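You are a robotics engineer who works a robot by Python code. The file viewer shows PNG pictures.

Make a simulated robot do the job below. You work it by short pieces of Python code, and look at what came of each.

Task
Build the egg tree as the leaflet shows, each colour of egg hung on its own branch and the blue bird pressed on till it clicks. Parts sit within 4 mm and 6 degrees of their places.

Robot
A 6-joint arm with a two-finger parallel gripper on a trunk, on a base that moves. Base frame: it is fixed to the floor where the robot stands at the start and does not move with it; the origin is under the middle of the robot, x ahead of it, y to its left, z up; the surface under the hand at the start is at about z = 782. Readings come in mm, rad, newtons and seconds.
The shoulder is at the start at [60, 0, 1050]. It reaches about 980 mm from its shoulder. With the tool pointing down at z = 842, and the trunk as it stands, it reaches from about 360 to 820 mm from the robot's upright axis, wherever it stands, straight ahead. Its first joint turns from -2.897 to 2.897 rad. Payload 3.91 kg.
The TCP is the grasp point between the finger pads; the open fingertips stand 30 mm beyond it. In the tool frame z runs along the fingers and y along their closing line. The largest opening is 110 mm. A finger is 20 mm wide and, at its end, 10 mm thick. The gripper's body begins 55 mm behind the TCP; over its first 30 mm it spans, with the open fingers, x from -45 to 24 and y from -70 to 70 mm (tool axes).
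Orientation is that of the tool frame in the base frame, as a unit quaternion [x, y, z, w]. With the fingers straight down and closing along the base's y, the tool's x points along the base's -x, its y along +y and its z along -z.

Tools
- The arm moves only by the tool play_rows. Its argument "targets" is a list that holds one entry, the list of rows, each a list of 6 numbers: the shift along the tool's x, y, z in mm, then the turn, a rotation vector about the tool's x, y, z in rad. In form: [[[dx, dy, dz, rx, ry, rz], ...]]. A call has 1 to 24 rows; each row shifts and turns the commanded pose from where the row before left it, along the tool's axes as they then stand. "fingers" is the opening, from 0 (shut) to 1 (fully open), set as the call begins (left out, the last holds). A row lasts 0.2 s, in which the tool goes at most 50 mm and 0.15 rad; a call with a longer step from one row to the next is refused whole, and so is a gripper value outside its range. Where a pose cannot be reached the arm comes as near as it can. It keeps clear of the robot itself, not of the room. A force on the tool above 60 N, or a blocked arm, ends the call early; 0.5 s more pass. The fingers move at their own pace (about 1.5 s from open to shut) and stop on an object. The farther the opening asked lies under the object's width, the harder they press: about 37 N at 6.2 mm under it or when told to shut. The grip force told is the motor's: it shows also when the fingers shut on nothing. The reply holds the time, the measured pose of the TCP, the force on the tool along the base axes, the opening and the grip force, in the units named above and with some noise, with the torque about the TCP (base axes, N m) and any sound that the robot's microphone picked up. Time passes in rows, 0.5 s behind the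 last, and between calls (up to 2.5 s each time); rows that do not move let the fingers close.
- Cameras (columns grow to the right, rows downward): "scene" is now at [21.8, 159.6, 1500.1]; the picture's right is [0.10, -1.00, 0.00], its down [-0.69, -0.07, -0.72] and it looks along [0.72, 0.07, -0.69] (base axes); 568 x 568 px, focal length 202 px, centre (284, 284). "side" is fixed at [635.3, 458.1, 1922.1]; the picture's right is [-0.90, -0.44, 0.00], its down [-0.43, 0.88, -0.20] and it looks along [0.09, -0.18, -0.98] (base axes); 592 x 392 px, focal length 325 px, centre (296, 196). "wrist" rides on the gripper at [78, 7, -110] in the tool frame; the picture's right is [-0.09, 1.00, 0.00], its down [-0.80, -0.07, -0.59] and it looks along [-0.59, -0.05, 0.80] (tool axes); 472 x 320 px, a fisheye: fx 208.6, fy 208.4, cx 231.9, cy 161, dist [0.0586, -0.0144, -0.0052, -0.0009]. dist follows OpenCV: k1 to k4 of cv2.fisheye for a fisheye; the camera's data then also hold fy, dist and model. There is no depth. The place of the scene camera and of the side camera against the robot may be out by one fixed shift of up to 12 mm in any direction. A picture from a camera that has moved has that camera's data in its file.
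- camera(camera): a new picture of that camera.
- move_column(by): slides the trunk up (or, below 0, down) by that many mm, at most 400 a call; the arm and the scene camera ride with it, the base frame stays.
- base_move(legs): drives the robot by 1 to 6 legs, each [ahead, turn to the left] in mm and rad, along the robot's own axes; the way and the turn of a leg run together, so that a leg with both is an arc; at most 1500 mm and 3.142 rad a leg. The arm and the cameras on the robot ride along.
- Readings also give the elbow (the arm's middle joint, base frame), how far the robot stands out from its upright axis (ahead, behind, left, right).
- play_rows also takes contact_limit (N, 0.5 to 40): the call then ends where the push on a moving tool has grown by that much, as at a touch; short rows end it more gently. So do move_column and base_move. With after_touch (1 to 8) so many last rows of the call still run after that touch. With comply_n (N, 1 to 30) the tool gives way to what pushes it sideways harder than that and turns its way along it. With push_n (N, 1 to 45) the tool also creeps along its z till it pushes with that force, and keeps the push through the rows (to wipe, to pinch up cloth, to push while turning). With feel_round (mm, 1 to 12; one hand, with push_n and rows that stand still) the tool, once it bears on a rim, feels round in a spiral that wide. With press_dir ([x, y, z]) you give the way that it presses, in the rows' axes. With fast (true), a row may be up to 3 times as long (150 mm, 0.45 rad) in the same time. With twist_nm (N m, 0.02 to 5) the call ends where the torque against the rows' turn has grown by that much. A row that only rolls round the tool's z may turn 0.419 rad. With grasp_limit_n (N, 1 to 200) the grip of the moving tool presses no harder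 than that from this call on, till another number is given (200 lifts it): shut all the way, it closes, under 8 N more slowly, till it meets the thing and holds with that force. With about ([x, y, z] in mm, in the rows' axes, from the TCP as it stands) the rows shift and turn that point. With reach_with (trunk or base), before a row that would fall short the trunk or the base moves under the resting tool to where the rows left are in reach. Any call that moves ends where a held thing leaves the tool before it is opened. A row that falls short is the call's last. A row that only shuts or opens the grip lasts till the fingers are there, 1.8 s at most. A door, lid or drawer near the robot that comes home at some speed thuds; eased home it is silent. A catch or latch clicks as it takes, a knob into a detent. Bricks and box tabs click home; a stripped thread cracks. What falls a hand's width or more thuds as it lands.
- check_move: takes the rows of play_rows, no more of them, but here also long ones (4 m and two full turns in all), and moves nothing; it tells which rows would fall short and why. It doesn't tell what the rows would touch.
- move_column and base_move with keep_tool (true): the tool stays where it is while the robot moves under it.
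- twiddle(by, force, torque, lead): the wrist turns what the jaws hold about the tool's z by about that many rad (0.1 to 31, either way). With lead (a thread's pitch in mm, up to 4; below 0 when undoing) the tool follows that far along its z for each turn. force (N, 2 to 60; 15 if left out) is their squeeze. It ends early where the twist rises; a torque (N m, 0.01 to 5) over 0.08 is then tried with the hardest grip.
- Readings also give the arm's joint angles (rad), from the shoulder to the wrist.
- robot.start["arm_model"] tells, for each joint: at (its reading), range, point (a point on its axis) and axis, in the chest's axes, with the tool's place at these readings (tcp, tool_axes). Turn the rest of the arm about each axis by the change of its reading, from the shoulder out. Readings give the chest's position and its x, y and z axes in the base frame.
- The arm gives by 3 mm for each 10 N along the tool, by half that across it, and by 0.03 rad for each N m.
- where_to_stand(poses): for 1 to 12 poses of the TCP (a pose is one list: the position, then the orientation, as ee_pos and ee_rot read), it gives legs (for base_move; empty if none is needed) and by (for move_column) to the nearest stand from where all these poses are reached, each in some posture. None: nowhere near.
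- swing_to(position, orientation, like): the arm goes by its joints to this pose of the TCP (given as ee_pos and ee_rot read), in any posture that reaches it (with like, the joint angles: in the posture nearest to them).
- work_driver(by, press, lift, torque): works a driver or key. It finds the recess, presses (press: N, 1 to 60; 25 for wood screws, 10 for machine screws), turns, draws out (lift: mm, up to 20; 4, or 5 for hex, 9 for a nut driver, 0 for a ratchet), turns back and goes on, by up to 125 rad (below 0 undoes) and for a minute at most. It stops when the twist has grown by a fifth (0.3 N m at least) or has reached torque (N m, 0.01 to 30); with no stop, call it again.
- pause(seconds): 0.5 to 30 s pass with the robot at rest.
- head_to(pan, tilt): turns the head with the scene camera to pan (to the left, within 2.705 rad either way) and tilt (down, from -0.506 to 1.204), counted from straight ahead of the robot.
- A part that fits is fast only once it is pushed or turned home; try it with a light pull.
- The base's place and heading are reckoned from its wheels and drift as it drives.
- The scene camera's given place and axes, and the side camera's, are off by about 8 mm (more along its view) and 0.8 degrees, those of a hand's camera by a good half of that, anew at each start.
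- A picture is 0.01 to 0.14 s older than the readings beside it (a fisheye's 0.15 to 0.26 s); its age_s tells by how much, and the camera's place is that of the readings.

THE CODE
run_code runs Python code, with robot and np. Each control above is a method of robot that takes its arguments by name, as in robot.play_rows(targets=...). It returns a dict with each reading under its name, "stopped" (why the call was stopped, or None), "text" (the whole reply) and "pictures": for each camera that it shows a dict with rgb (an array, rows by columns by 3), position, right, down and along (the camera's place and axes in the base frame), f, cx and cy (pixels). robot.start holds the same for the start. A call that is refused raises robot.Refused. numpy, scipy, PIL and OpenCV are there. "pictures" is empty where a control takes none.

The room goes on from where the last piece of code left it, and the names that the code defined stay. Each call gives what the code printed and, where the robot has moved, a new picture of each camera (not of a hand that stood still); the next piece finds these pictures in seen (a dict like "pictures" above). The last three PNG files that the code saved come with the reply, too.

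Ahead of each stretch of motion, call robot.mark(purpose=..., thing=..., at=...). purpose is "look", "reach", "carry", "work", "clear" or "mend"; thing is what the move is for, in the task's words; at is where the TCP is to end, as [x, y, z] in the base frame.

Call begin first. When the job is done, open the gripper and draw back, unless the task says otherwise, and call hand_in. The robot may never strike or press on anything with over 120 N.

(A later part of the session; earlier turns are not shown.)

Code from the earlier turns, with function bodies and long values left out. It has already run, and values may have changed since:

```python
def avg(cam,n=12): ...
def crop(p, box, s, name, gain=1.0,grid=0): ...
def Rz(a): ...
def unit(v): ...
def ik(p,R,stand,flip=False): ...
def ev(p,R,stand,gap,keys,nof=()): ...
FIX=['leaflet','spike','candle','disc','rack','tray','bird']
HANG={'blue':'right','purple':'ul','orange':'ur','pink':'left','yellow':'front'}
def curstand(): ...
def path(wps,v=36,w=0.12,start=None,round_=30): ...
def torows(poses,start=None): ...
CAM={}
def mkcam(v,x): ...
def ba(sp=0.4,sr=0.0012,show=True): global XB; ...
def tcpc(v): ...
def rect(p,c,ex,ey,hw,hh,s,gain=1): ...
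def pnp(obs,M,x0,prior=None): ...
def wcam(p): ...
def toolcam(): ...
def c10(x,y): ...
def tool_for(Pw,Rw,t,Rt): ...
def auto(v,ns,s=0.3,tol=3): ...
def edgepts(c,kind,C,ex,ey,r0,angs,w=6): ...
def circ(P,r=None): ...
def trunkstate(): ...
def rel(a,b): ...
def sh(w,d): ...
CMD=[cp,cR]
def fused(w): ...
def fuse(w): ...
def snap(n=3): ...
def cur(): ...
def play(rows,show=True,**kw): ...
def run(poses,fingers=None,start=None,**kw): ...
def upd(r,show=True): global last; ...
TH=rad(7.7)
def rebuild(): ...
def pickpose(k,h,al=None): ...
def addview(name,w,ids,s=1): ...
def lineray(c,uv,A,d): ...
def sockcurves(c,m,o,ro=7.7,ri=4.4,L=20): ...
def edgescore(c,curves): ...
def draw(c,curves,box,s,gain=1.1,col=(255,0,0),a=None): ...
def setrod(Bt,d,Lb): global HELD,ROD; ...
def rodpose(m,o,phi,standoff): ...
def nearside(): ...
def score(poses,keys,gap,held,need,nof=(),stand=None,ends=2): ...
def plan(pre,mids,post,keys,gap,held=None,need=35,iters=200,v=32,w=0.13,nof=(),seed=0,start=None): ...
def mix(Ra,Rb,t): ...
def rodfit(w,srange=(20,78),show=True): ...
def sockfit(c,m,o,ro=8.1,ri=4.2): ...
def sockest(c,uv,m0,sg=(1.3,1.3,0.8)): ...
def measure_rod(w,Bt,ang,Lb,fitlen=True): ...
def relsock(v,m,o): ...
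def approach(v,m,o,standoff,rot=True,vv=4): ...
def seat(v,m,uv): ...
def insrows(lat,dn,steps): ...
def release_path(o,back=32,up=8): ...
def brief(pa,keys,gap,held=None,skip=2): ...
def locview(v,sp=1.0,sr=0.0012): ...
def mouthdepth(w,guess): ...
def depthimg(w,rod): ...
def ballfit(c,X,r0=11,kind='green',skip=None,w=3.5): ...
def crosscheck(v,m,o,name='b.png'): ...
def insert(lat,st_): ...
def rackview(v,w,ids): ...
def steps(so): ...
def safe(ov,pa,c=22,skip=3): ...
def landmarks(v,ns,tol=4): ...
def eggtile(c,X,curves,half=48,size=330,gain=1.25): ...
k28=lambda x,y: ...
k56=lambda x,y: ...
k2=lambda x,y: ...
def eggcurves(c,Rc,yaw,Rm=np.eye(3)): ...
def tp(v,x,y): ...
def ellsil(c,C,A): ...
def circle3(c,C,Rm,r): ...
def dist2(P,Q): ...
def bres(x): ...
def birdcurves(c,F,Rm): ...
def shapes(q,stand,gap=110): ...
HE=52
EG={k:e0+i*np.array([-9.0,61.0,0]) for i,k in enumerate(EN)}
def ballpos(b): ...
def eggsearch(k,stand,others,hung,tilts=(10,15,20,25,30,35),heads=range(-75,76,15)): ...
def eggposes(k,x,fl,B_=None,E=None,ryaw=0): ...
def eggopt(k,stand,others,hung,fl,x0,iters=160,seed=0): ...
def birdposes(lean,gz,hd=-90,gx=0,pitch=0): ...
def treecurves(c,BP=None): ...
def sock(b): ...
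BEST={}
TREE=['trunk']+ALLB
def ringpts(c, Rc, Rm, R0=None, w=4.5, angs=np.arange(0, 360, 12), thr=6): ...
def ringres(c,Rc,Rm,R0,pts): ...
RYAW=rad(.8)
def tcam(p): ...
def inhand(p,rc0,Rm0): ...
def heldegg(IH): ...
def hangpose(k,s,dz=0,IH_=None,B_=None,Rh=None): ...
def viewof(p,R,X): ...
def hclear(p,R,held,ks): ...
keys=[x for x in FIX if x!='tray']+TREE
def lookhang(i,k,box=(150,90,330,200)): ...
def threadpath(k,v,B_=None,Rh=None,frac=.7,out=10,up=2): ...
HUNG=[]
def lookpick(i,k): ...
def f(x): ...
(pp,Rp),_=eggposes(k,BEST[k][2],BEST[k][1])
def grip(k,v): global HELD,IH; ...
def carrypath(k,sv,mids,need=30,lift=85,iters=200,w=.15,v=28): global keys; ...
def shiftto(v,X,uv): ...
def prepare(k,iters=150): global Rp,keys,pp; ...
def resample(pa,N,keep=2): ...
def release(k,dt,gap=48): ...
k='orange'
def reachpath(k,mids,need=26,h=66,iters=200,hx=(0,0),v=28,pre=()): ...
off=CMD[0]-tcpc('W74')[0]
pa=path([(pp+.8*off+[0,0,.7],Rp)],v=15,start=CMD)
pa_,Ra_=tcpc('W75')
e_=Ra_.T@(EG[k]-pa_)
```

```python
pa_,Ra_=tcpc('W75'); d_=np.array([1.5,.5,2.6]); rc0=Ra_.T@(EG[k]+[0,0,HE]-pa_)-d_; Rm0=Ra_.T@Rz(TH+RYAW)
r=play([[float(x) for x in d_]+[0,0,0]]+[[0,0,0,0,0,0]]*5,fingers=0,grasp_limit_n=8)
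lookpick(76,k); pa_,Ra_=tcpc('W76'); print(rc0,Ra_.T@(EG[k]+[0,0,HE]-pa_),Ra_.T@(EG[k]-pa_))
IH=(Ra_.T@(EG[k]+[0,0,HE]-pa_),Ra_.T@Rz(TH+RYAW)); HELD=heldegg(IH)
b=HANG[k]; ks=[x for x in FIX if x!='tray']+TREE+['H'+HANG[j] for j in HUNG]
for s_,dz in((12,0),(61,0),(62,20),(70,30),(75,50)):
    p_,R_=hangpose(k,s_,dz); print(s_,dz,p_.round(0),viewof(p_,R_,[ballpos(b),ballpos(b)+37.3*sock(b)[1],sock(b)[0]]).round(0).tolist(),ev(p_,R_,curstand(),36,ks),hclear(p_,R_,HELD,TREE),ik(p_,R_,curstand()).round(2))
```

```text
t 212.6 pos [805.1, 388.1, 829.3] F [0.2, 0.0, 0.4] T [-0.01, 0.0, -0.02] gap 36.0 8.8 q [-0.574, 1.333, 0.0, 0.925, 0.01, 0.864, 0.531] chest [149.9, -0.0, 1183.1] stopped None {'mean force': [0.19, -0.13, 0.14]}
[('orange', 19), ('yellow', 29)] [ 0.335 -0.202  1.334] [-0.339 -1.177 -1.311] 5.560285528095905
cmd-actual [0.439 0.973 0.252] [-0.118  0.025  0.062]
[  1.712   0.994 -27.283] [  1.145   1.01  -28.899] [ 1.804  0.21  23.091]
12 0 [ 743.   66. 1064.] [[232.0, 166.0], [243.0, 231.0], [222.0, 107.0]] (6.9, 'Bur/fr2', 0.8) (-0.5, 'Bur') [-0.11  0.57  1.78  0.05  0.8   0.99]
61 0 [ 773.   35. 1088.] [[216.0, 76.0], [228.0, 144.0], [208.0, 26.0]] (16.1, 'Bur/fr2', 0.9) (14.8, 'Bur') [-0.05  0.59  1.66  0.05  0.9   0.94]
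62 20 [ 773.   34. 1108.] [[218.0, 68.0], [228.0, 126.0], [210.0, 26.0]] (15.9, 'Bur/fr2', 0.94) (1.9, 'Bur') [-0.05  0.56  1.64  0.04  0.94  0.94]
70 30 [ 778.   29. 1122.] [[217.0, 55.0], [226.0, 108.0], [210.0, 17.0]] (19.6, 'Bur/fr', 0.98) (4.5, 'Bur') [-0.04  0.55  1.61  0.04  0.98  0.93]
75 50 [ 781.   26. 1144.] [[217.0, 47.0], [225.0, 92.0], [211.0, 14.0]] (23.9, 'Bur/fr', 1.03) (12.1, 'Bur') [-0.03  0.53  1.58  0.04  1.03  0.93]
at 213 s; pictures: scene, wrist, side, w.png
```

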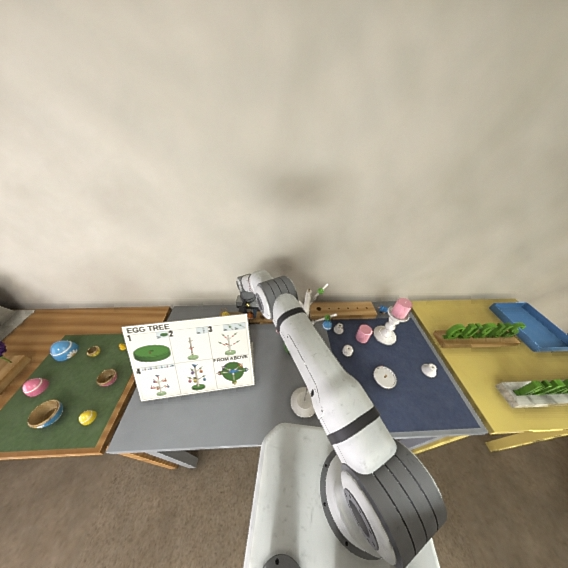

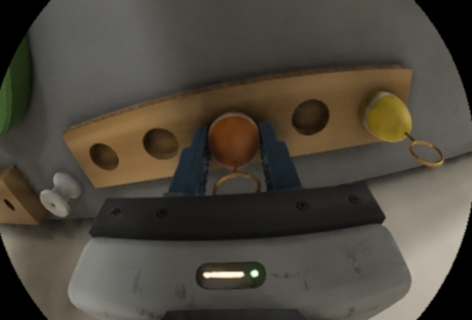

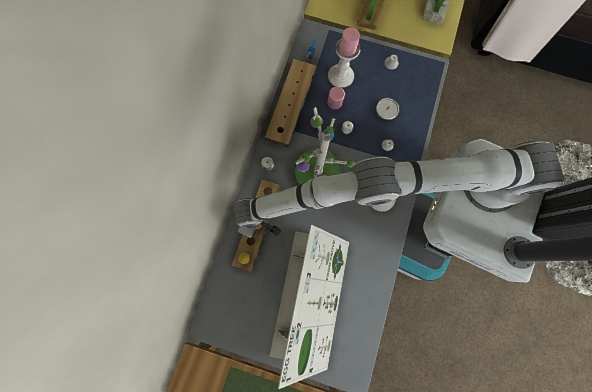

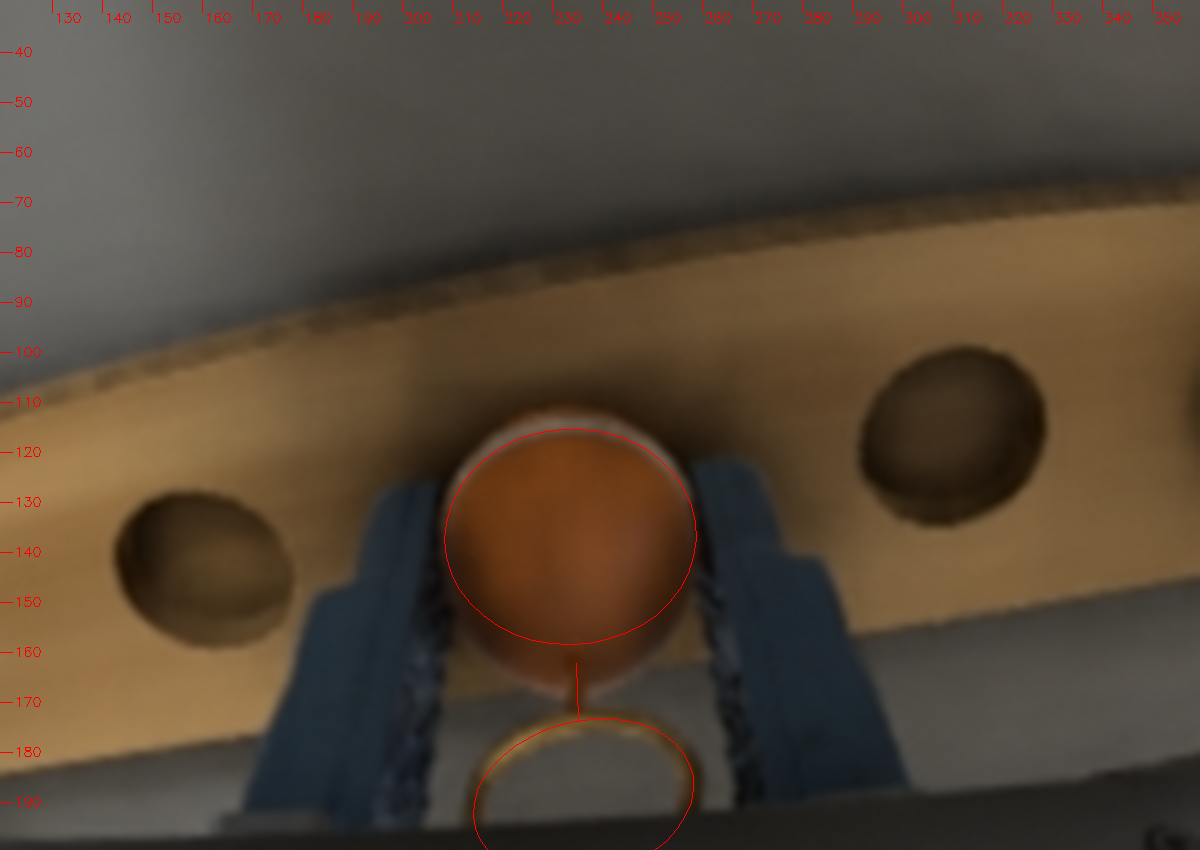

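```python
pa,ov=carrypath(k,(68,0),[((820,290,1030),.1),((835,120,1095),.5),((815,25,1100),.95)],need=36,v=30,iters=260)
```

```text
plan score 104.2 259
n 23 max dq 0.11 min lim 0.73 clear [(19.5, 'Bur/fr2'), (31.4, 'Bur/fl2'), (37.2, 'wall/rail')] held [(47.8, 'Bur'), (52.5, 'Bur')]
0 [807. 389. 832.] [-0.58  1.33  0.92  0.01  0.87  0.53] 0.0 0.73 (19.0, 'table/fr') (85.4, 'eyellow')
1 [807. 389. 844.] [-0.58  1.31  0.94  0.01  0.88  0.53] 0.02 0.75 (30.9, 'table/fr') (86.2, 'eyellow')
2 [807. 389. 873.] [-0.58  1.25  0.97  0.01  0.9   0.53] 0.06 0.81 (43.3, 'wall/rail') (90.5, 'eyellow')
3 [807. 384. 900.] [-0.57  1.2   1.01  0.01  0.92  0.53] 0.05 0.86 (43.1, 'wall/rail') (96.9, 'eyellow')
4 [809. 371. 923.] [-0.55  1.14  1.05  0.    0.93  0.53] 0.05 0.92 (42.6, 'wall/rail') (115.1, 'eyellow')
5 [812. 350. 942.] [-0.53  1.09  1.11 -0.    0.93  0.52] 0.05 0.97 (41.8, 'wall/rail') (141.6, 'eyellow')
6 [815. 325. 960.] [-0.5   1.04  1.16 -0.01  0.93  0.51] 0.05 1.02 (40.9, 'wall/rail') (138.8, 'Hleft')
7 [818. 301. 977.] [-0.47  1.    1.2  -0.02  0.94  0.5 ] 0.05 1.06 (40.0, 'wall/rail') (120.8, 'Hul')
8 [821. 277. 994.] [-0.43  0.95  1.24 -0.03  0.95  0.49] 0.04 1.06 (39.1, 'wall/rail') (100.8, 'Hul')
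9 [ 824.  253. 1011.] [-0.4   0.91  1.28 -0.04  0.95  0.49] 0.04 1.06 (38.3, 'wall/rail') (83.3, 'Hul')
10 [ 826.  227. 1026.] [-0.36  0.87  1.31 -0.04  0.95  0.5 ] 0.04 1.06 (37.7, 'wall/rail') (70.6, 'Hul')
11 [ 827.  201. 1041.] [-0.33  0.83  1.35 -0.04  0.94  0.52] 0.04 1.06 (37.3, 'wall/rail') (64.7, 'Hul')
12 [ 828.  176. 1056.] [-0.29  0.79  1.38 -0.04  0.94  0.53] 0.04 1.06 (37.2, 'wall/rail') (67.2, 'Hul')
13 [ 829.  150. 1071.] [-0.25  0.75  1.41 -0.04  0.95  0.54] 0.04 1.06 (37.2, 'wall/rail') (77.6, 'Hul')
14 [ 830.  124. 1084.] [-0.21  0.72  1.43 -0.04  0.95  0.56] 0.04 1.06 (37.9, 'wall/rail') (79.4, 'Bur')
15 [ 829.   97. 1092.] [-0.17  0.69  1.45 -0.05  0.94  0.6 ] 0.04 1.07 (40.5, 'wall/rail') (67.1, 'Bur')
16 [ 825.   69. 1094.] [-0.13  0.67  1.49 -0.08  0.92  0.66] 0.06 1.08 (37.7, 'Bur/fr2') (52.9, 'Bur')
17 [ 820.   39. 1090.] [-0.1   0.66  1.53 -0.13  0.9   0.74] 0.08 1.04 (41.7, 'Bur/fr2') (47.8, 'Bur')
18 [ 815.   11. 1086.] [-0.06  0.65  1.56 -0.17  0.88  0.82] 0.08 1.01 (45.8, 'Bur/rail') (55.3, 'Bur')
19 [ 808.   -5. 1085.] [-0.04  0.64  1.58 -0.18  0.87  0.88] 0.06 0.98 (48.0, 'Bur/rail') (60.8, 'Bur')
20 [ 797.   -3. 1085.] [-0.03  0.62  1.61 -0.12  0.88  0.92] 0.05 0.96 (44.5, 'Bur/rail') (52.5, 'Bur')
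21 [ 784.   17. 1089.] [-0.03  0.6   1.63 -0.02  0.9   0.93] 0.11 0.93 (31.4, 'Bur/fl2') (29.0, 'Bur')
22 [ 777.   30. 1091.] [-0.04  0.59  1.65  0.05  0.91  0.93] 0.06 0.92 (19.5, 'Bur/fr2') (16.0, 'Bur')
at 213 s; pictures: none, as the robot has not moved
```

```python
import io,contextlib
with contextlib.redirect_stdout(io.StringIO()): pa,ov=carrypath(k,(68,0),[((821,280,995),.15),((831,110,1090),.5),((815,0,1094),.95)],need=30,v=31,iters=1)
pa=resample(pa,22); ov=brief(pa,keys,36,held=HELD); print([(x[5][0],x[6][0]) for x in ov])
assert min(x[5][0] for x in ov[2:-2])>28 and min(x[6][0] for x in ov[2:-2])>28
robot.mark(purpose='carry',thing='orange egg',at=[float(x) for x in hangpose(k,12)[0].round(0)])
r=run(pa+[pa[-1]]*2,start=CMD)
lookhang(77,k,box=(150,30,330,200))
```

```text
n 21 max dq 0.07 min lim 0.73 clear [(19.5, 'Bur/fr2'), (30.5, 'Bur/fr2'), (32.4, 'wall/rail')] held [(41.1, 'Bur'), (45.8, 'Bur')]
[(19.0, 124.9), (31.2, 127.4), (43.3, 137.4), (42.9, 150.1), (41.8, 161.4), (40.1, 148.9), (38.2, 136.9), (36.5, 118.1), (35.1, 98.5), (34.0, 80.5), (33.3, 67.8), (32.8, 62.8), (32.5, 66.8), (32.4, 78.7), (33.5, 74.7), (36.5, 62.0), (34.8, 48.9), (43.1, 45.8), (42.4, 41.1), (30.5, 27.4), (19.5, 16.0)]
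t 217.4 pos [775.3, 31.9, 1089.9] F [1.0, -0.9, -0.9] T [-0.01, 0.0, 0.03] gap 36.0 9.3 q [-0.042, 0.592, 0.0, 1.646, 0.045, 0.911, 0.932] chest [150.0, -0.2, 1183.0] stopped None {'mean force': [-0.02, -0.32, -0.07]}
W77 gob [316.2  41.3] [-0.18  0.01] 
W77 v1 [83.7 64.1] [-0.02  0.42] 
W77 v2 [150.9  97.2] [-0.36  0.08] 
W77 tbase [278.7 100.1] [-0.38  0.06] 
W77 corr [ 0.367 -0.065 -0.124] [0.289 0.019 0.76 ] cost 0.8
cmd-actual [ 0.251 -1.728  1.074] [-0.067 -0.052  0.186]
at 217 s; pictures: scene, wrist, side, w.png, sd.png
```

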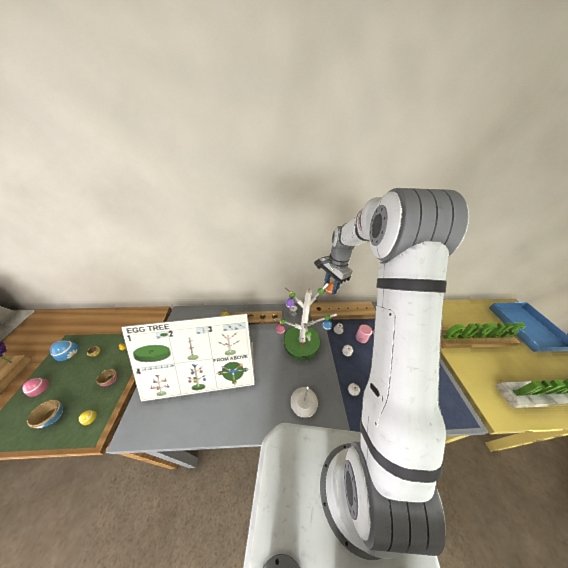

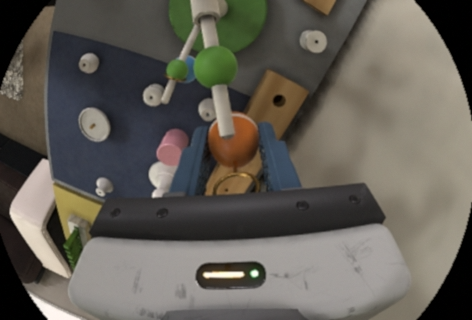

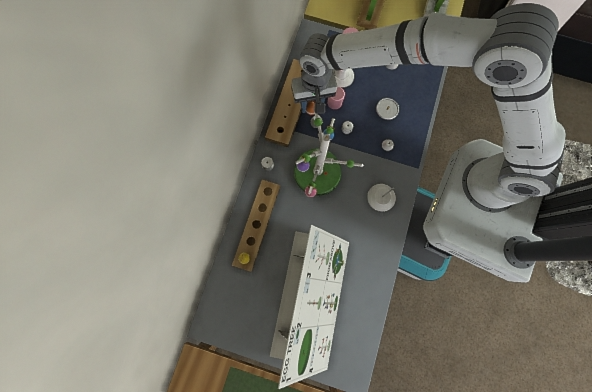

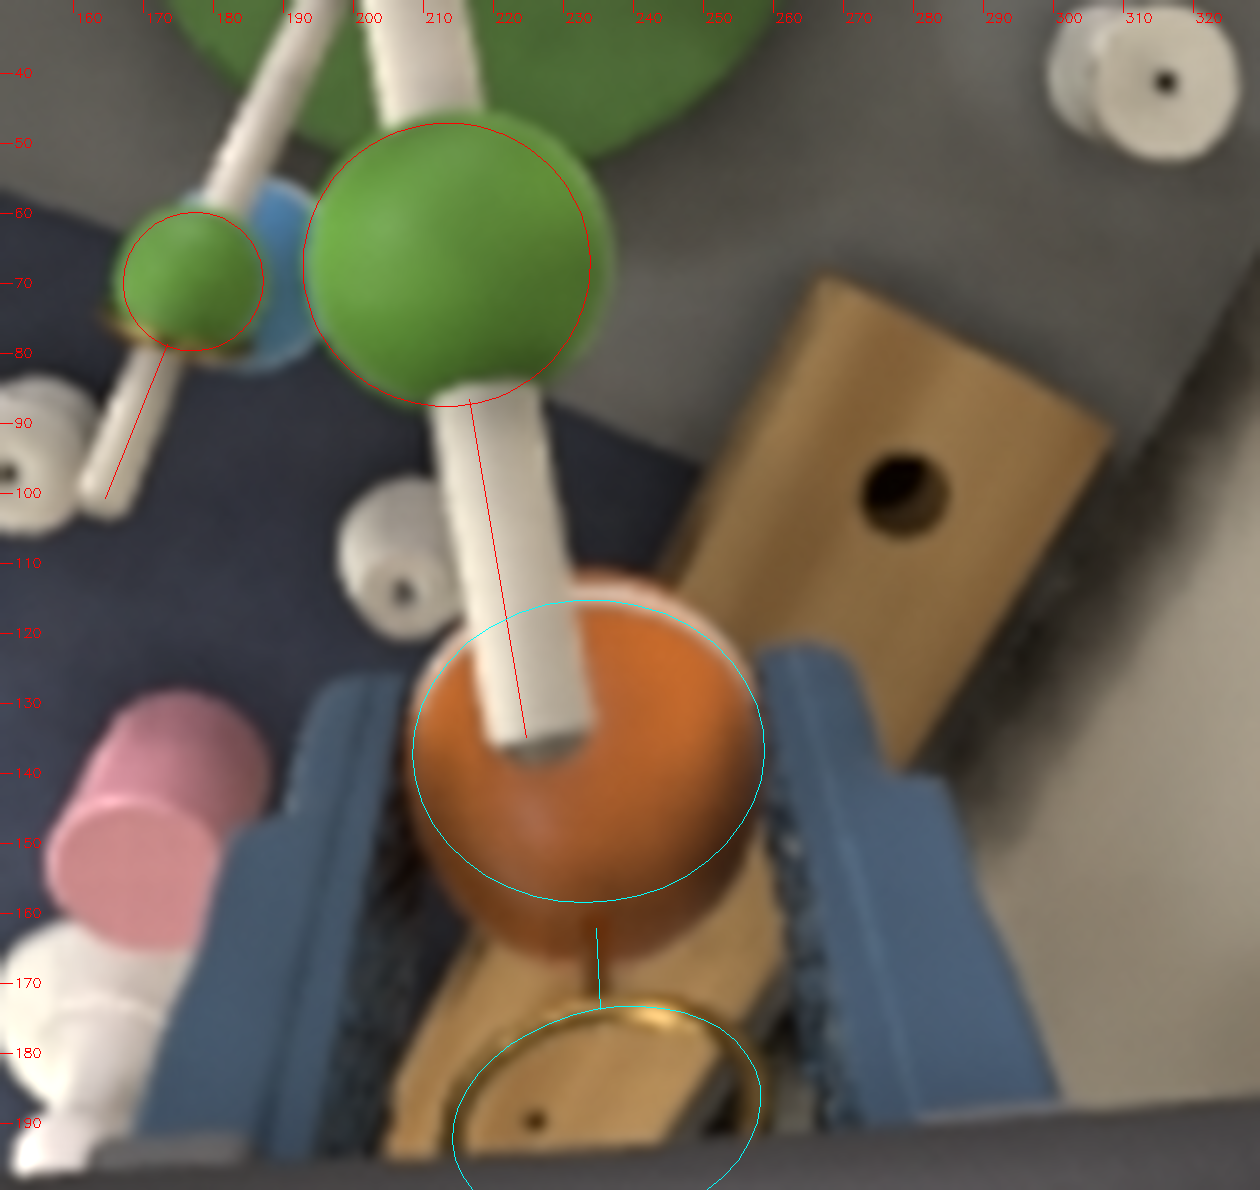

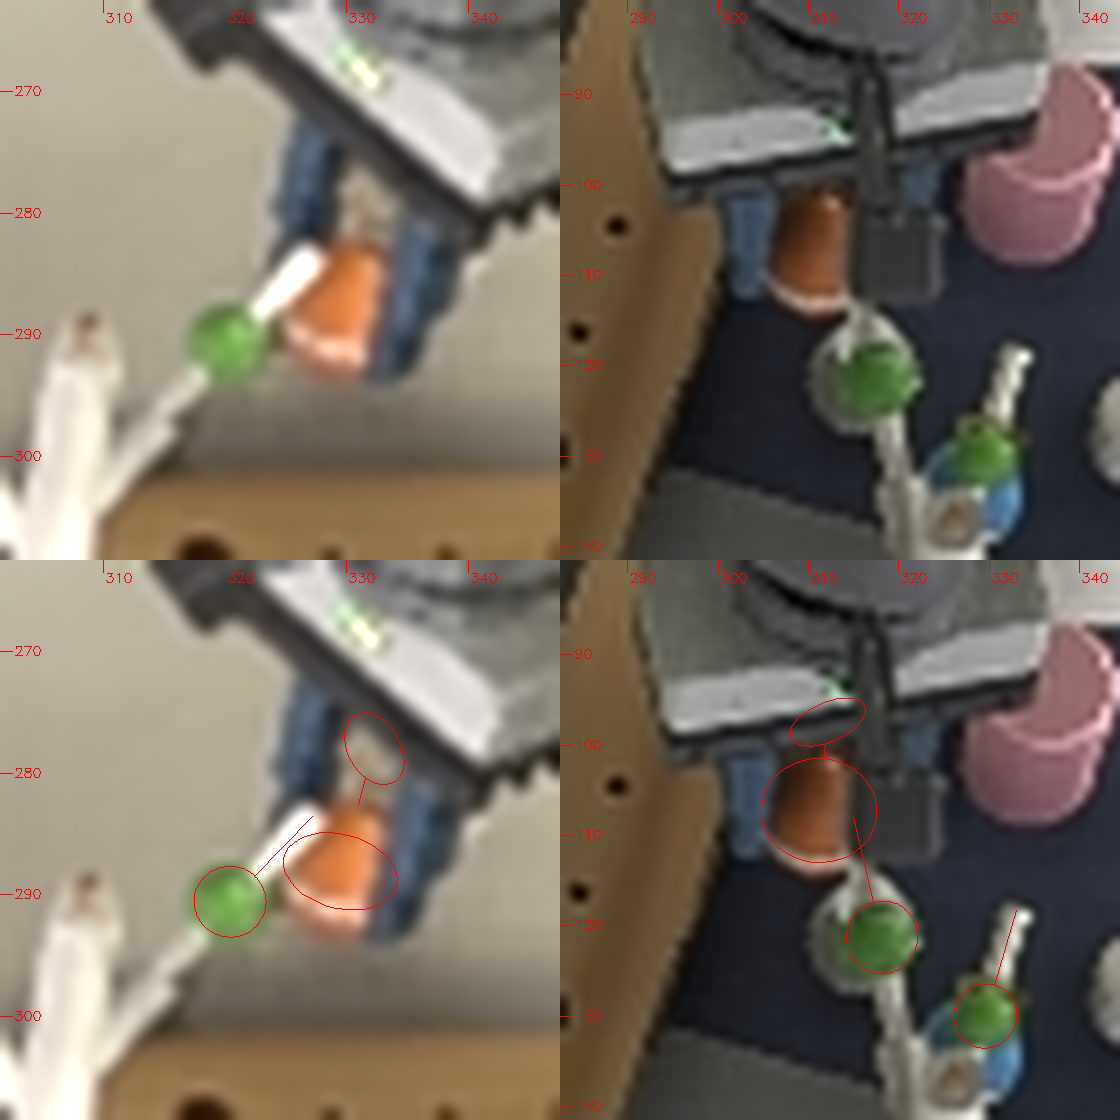

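```python
B_=shiftto('W77',ballpos('ur'),(215,66.5)); print(B_-ballpos('ur'))
pa=threadpath(k,'W77',B_=B_,frac=.5,out=11,up=2.4)
r=run(pa+[pa[-1]],start=CMD,contact_limit=2.5)
lookhang(78,k,box=(150,30,330,200))
```

```text
[ 0.552  0.882 -0.128]
13 hand (5.2, 'Bur/rail') held [15.4, 14.1, 10.4, 7.3, 5.5, 5.5, 5.3, 4.3, 4.4, 4.4, 3.4, 2.1, 1.8] lim 0.79 dq 0.01
t 220.4 pos [742.9, 64.0, 1059.9] F [0.4, 0.6, -0.2] T [0.0, 0.01, 0.0] gap 36.0 8.9 q [-0.105, 0.571, 0.0, 1.777, 0.051, 0.798, 0.988] chest [149.9, -0.1, 1183.1] stopped None {}
W78 gob [324.9  68.3] [-0.19 -0.08] 
W78 v1 [84.2 88.6] [ 0.28 -0.51] 
W78 v2 [155.1 124.1] [ 0.04 -0.48] 
W78 tbase [284.8 127.2] [-0.29 -0.23] 
W78 corr [ 0.157  0.436 -0.593] [-0.727  0.352 -1.48 ] cost 0.6
cmd-actual [ 0.884  1.661 -0.803] [-0.147 -0.045  0.246]
at 220 s; pictures: scene, wrist, side, w.png, sd.png
```

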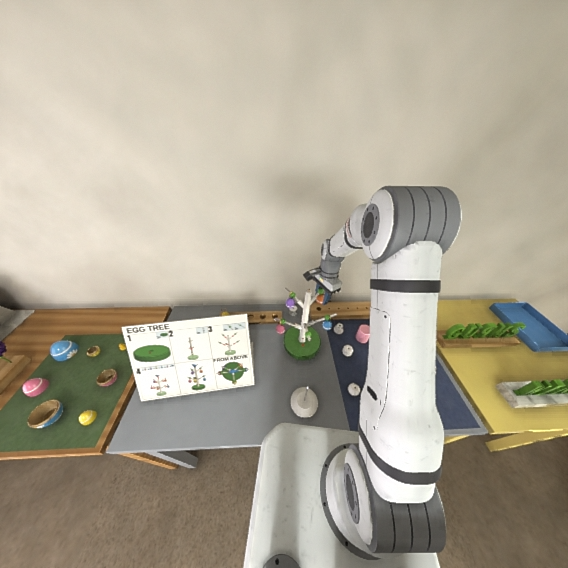

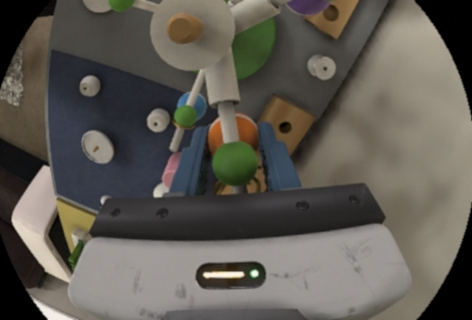

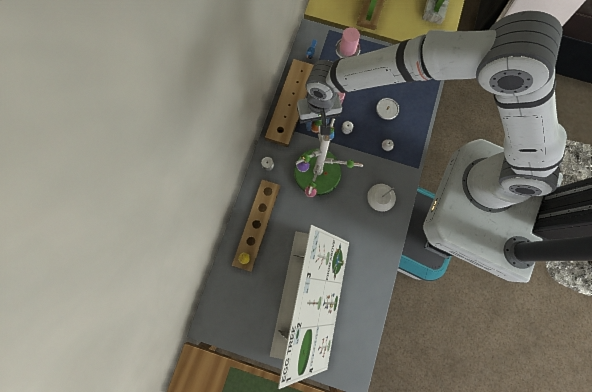

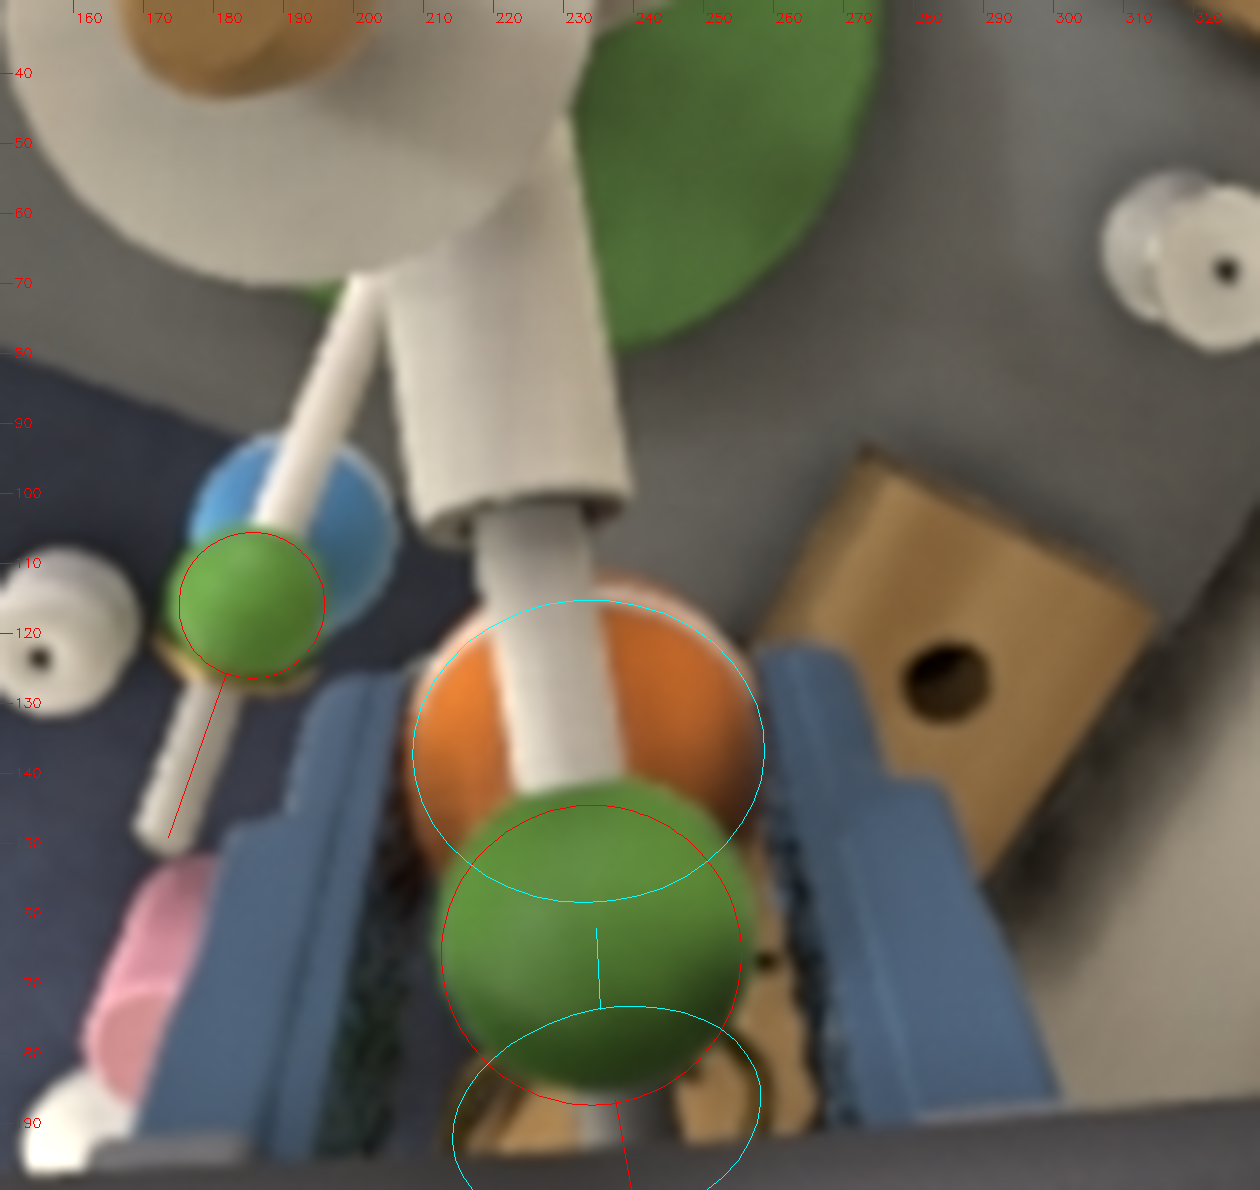

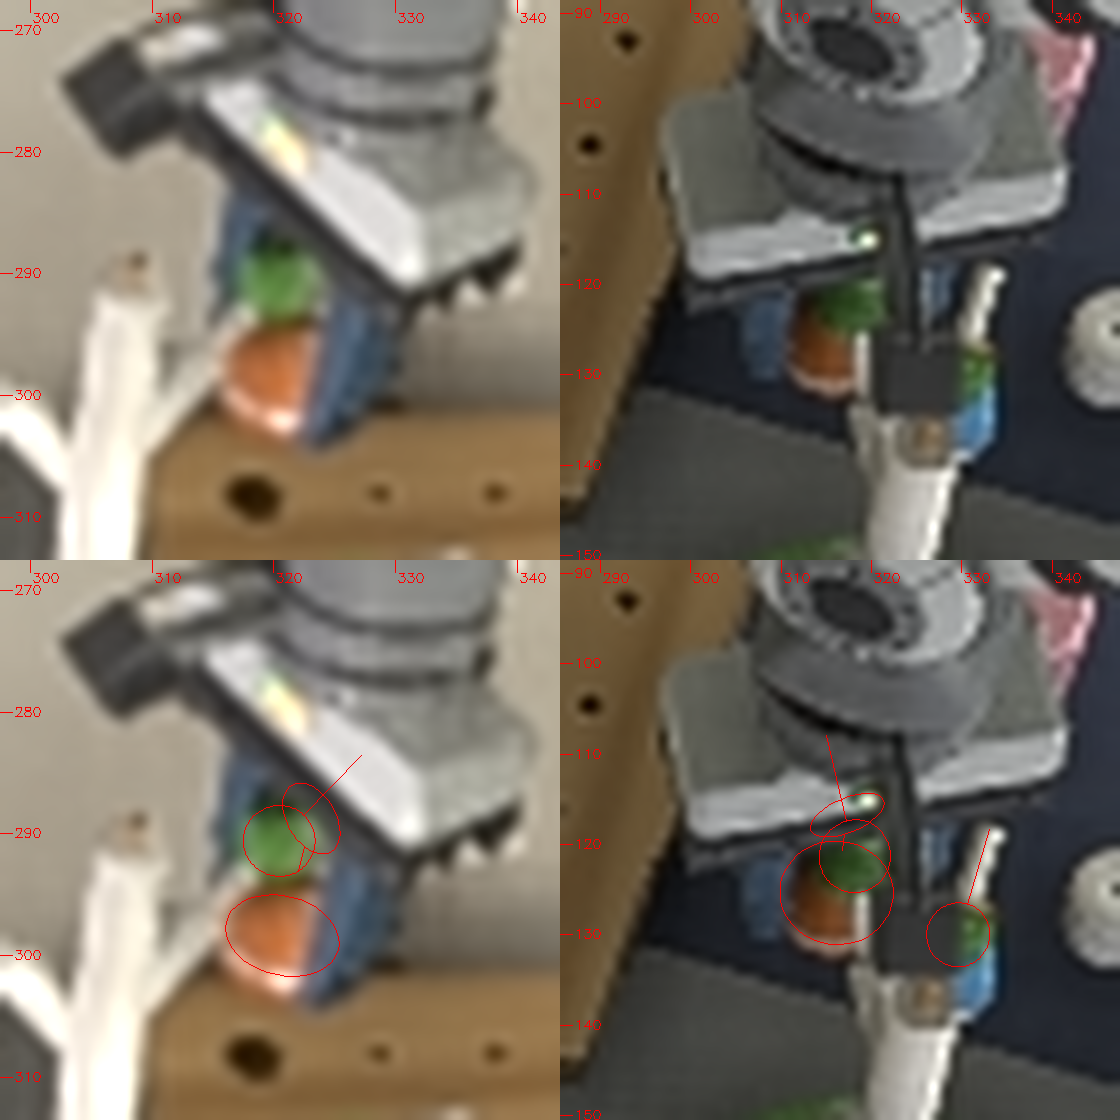

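```python
crop(CAM['W78'],(140,0,250,80),11,'w2.png',1.2,grid=10)
r=release(k,unit(sock('ur')[1]*[1,1,0])*16+[0,0,92]); HUNG.append(k)
crop(avg('wrist',2),(130,0,330,170),6,'w.png',1.2)
k='yellow'; prepare(k,200)
for x0,fl in(([9.7,7.7,-4.5,2.8,-9.4,1.1],180),([0,2,0,0,3,0],0),([56,30,-7,-3,-4,0],180)):
    s_=eggopt(k,curstand(),[],HUNG,fl,x0,iters=150); (a1,a2),(a3,a4)=eggposes(k,s_[2],fl); print(s_,ik(a1,a2,curstand()),ik(a3,a4,curstand()))
```

```text
[(12.3, 'Bur/fr2'), (12.1, 'Bur/fr2'), (12.1, 'Bur/fr2'), (12.3, 'Bur/fr'), (12.8, 'Bur/fr'), (18.1, 'Bur/fr'), (22.1, 'Bur/fr'), (25.2, 'Bur/fr')] [-0.08  0.47  1.66  0.04  1.01  0.98]
t 223.4 pos [755.4, 53.6, 1154.4] F [-0.3, 0.7, 0.0] T [-0.02, 0.03, -0.04] gap 48.0 0.0 q [-0.084, 0.469, 0.0, 1.658, 0.042, 1.021, 0.979] chest [149.7, -0.1, 1183.0] stopped None {}
(np.float64(28.6), 180, array([21. ,  9.4, -2.3, -6.8, -7.7,  3.2]), ((36.0, '_pick/fore', 0.84), (43.9, '_hang/rail', 0.31), 7.3, 99))
[785.845 510.055 829.839] [-0.724  1.443  0.688  0.004  0.842  0.217] [589.349 105.293 963.999] [-0.251  0.537  2.279  0.126  0.314 -0.255]
(np.float64(28.2), 180, array([13.4,  8.9, -2.5,  0.1, -6.1, -0.8]), ((34.9, '_pick/fore', 0.86), (44.9, '_hang/rail', 0.28), 6.7, 99)) [-0.728  1.451  0.67  -0.018  0.86   0.367] [-0.228  0.534  2.294  0.321  0.284 -0.447]
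(np.float64(4.0), 0, array([ 4.7,  4.8, -0.6, 21.2,  5.6,  9.8]), ((19.1, '_pick/fore', 1.09), (16.4, '_hang/cam', 0.33), 3.8, 99)) [-0.733  1.577  0.391 -0.036  1.095  0.532] [-0.359  0.548  2.275 -0.595  0.332 -2.788]
(np.float64(23.0), 180, array([60.2, 31.9, -5.2, -5.3, -2. , -1. ]), ((30.2, '_pick/fore', 0.48), (27.8, '_hang/fr2', 0.55), 7.7, 99)) [-0.62   1.323  1.065  0.89   0.479 -1.34 ] [ 0.025  0.597  2.382  1.534  0.554 -2.62 ]
at 223 s; pictures: scene, wrist, side, w2.png, w.png
```

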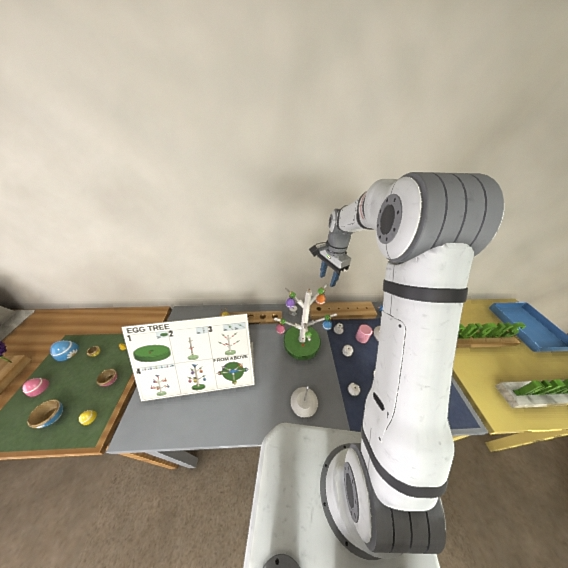

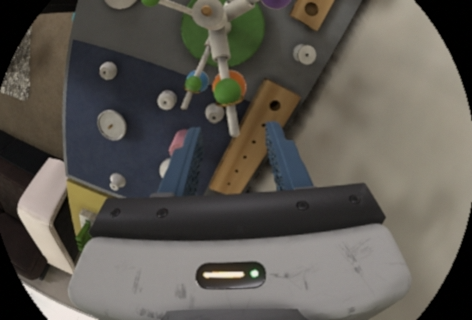

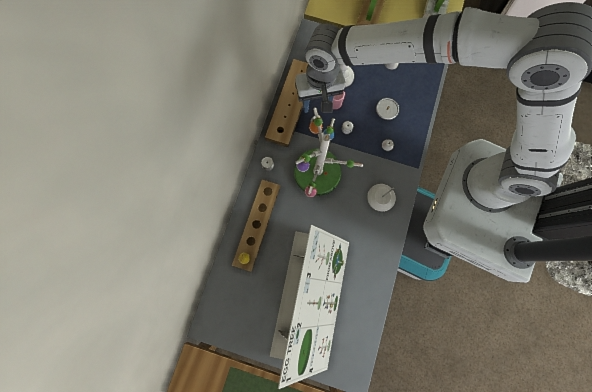

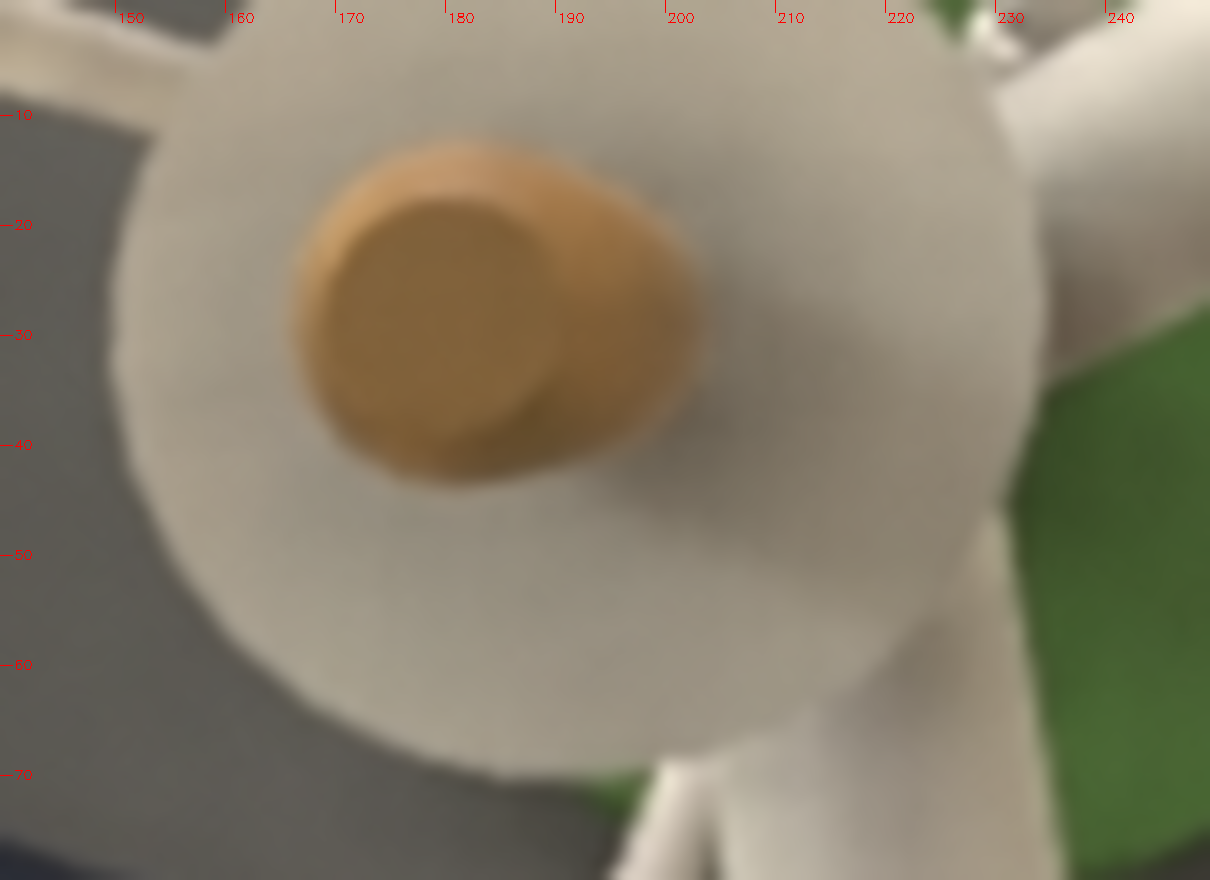

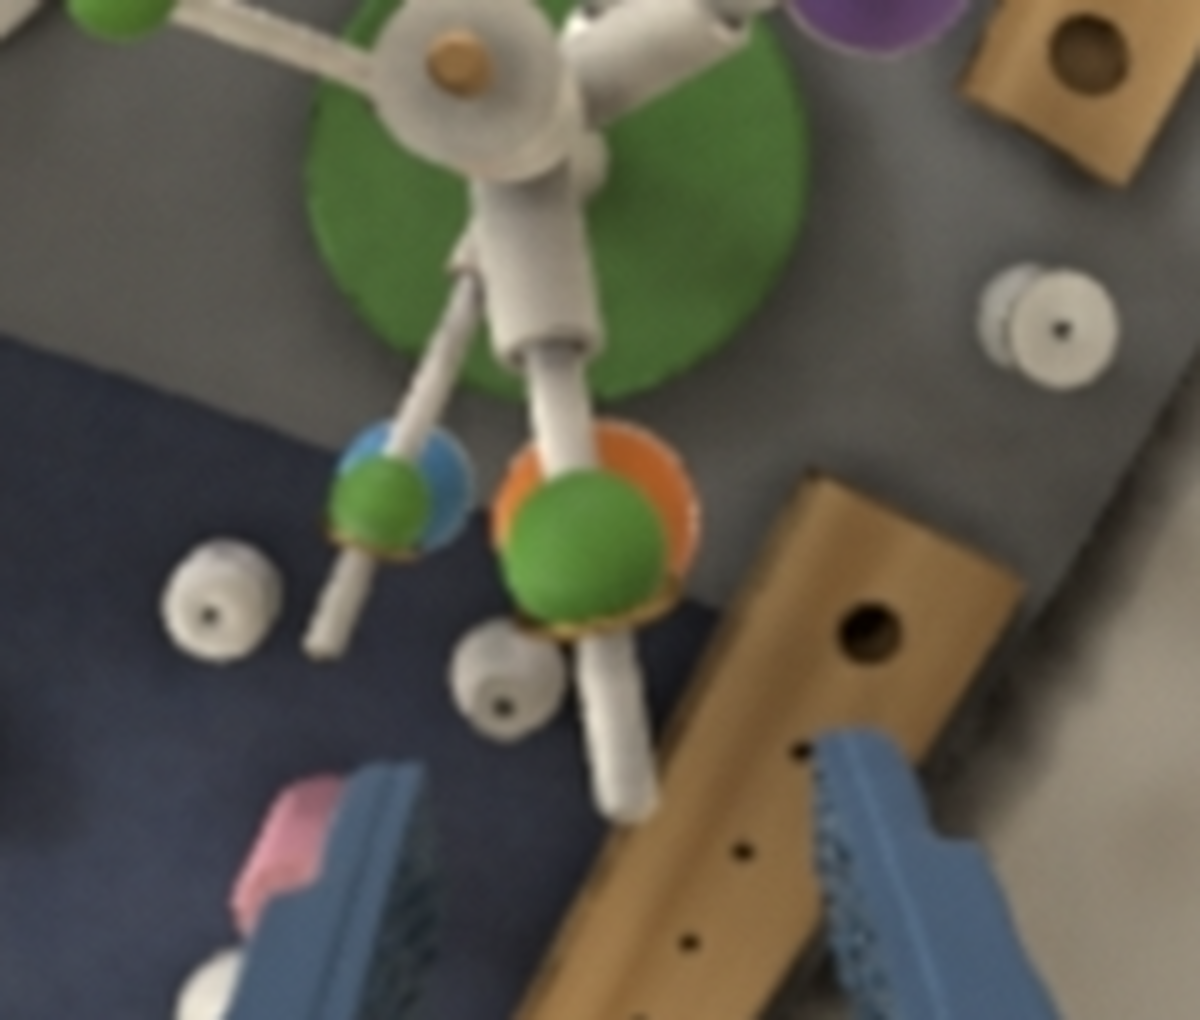

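```python
BEST[k]=eggopt(k,curstand(),[],HUNG,180,[15,8.5,-3.5,-1,-8,1],iters=0); prepare(k,0)
pa,ov=reachpath(k,[((790,130,1150),.35),((805,330,1040),.85)],need=38,v=34,iters=200)
```

```text
(np.float64(25.3), 180, array([15. ,  8.5, -3.5, -1. , -8. ,  1. ]), ((35.9, '_pick/fore', 0.86), (43.0, '_hang/rail', 0.34), 6.0, 99))
[786.241 509.832 829.835] [-0.721  1.452  0.668  0.014  0.862  0.312] [589.795 105.631 963.88 ] [-0.229  0.543  2.268  0.243  0.343 -0.379]
plan score 63.6 199
n 21 max dq 0.08 min lim 0.74 clear [(10.3, 'eyellow/fr'), (18.2, 'eyellow/fr'), (34.9, 'Bur/fr')] held None
0 [ 750.   61. 1167.] [-0.1   0.45  1.66  0.03  1.04  0.94] 0.03 0.91 (34.9, 'Bur/fr') None
1 [ 739.   75. 1195.] [-0.13  0.4   1.65  0.02  1.09  0.87] 0.08 0.91 (59.3, 'trunk/fl') None
2 [ 733.   91. 1214.] [-0.17  0.37  1.64  0.    1.13  0.8 ] 0.07 0.88 (62.9, 'trunk/fl') None
3 [ 733.  114. 1216.] [-0.22  0.37  1.63 -0.    1.13  0.74] 0.06 0.88 (57.3, 'trunk/fr') None
4 [ 740.  141. 1204.] [-0.26  0.41  1.61 -0.01  1.1   0.68] 0.05 0.91 (44.2, 'trunk/fr') None
5 [ 749.  169. 1189.] [-0.31  0.45  1.58 -0.01  1.06  0.63] 0.05 0.95 (41.3, 'trunk/fr') None
6 [ 758.  197. 1174.] [-0.35  0.5   1.55 -0.01  1.03  0.57] 0.06 0.98 (56.1, 'trunk/fr') None
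7 [ 766.  225. 1159.] [-0.39  0.55  1.51 -0.01  1.    0.51] 0.06 1.0 (43.1, 'Bul/fr') None
8 [ 775.  253. 1144.] [-0.42  0.6   1.47 -0.01  0.98  0.45] 0.06 1.03 (38.1, 'Bul/fr') None
9 [ 784.  281. 1129.] [-0.46  0.66  1.41 -0.01  0.96  0.38] 0.07 1.05 (55.2, 'Bul/fr') None
10 [ 792.  309. 1114.] [-0.49  0.72  1.35 -0.    0.95  0.31] 0.07 1.06 (77.6, 'wall/rail') None
11 [ 800.  337. 1098.] [-0.52  0.78  1.28 -0.    0.94  0.25] 0.07 1.07 (60.5, 'wall/rail') None
12 [ 804.  364. 1080.] [-0.55  0.84  1.22  0.    0.93  0.21] 0.06 1.07 (49.6, 'wall/rail') None
13 [ 804.  388. 1059.] [-0.58  0.89  1.17  0.    0.92  0.21] 0.06 1.09 (45.1, 'wall/rail') None
14 [ 801.  412. 1036.] [-0.61  0.95  1.13  0.01  0.91  0.23] 0.06 1.09 (44.8, 'wall/rail') None
15 [ 797.  436. 1013.] [-0.64  1.01  1.07  0.01  0.9   0.25] 0.06 1.04 (44.6, 'wall/rail') None
16 [794. 459. 990.] [-0.66  1.07  1.01  0.01  0.9   0.27] 0.07 0.97 (44.3, 'wall/rail') None
17 [790. 483. 967.] [-0.69  1.15  0.93  0.01  0.91  0.29] 0.08 0.89 (44.1, 'wall/rail') None
18 [788. 500. 941.] [-0.71  1.22  0.85  0.01  0.92  0.31] 0.08 0.81 (42.1, 'eyellow/fl') None
19 [786. 510. 912.] [-0.72  1.28  0.79  0.01  0.91  0.31] 0.07 0.75 (18.2, 'eyellow/fr') None
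20 [786. 510. 896.] [-0.72  1.31  0.77  0.01  0.9   0.31] 0.03 0.74 (10.3, 'eyellow/fr') None
33.103180376756995 0.1202860389365504
at 223 s; pictures: none, as the robot has not moved
```

```python
robot.mark(purpose='reach',thing='yellow egg',at=[float(x) for x in pp.round(0)])
r=run(pa+[pa[-1]]*2,start=CMD)
lookpick(79,k)
```

```text
t 228.3 pos [786.6, 510.3, 896.6] F [0.1, -0.1, 0.3] T [-0.02, 0.0, -0.01] gap 48.0 0.0 q [-0.721, 1.314, 0.0, 0.771, 0.016, 0.899, 0.311] chest [149.8, -0.0, 1183.0] stopped None {'mean force': [0.34, 0.21, 0.02]}
[('yellow', 23)] [-0.821 -0.817  0.197] [-0.01  -0.835 -0.17 ] 3.6755178185877857
cmd-actual [0.027 0.469 0.173] [ 0.031 -0.126 -0.005]
at 228 s; pictures: scene, wrist, side, w.png
```

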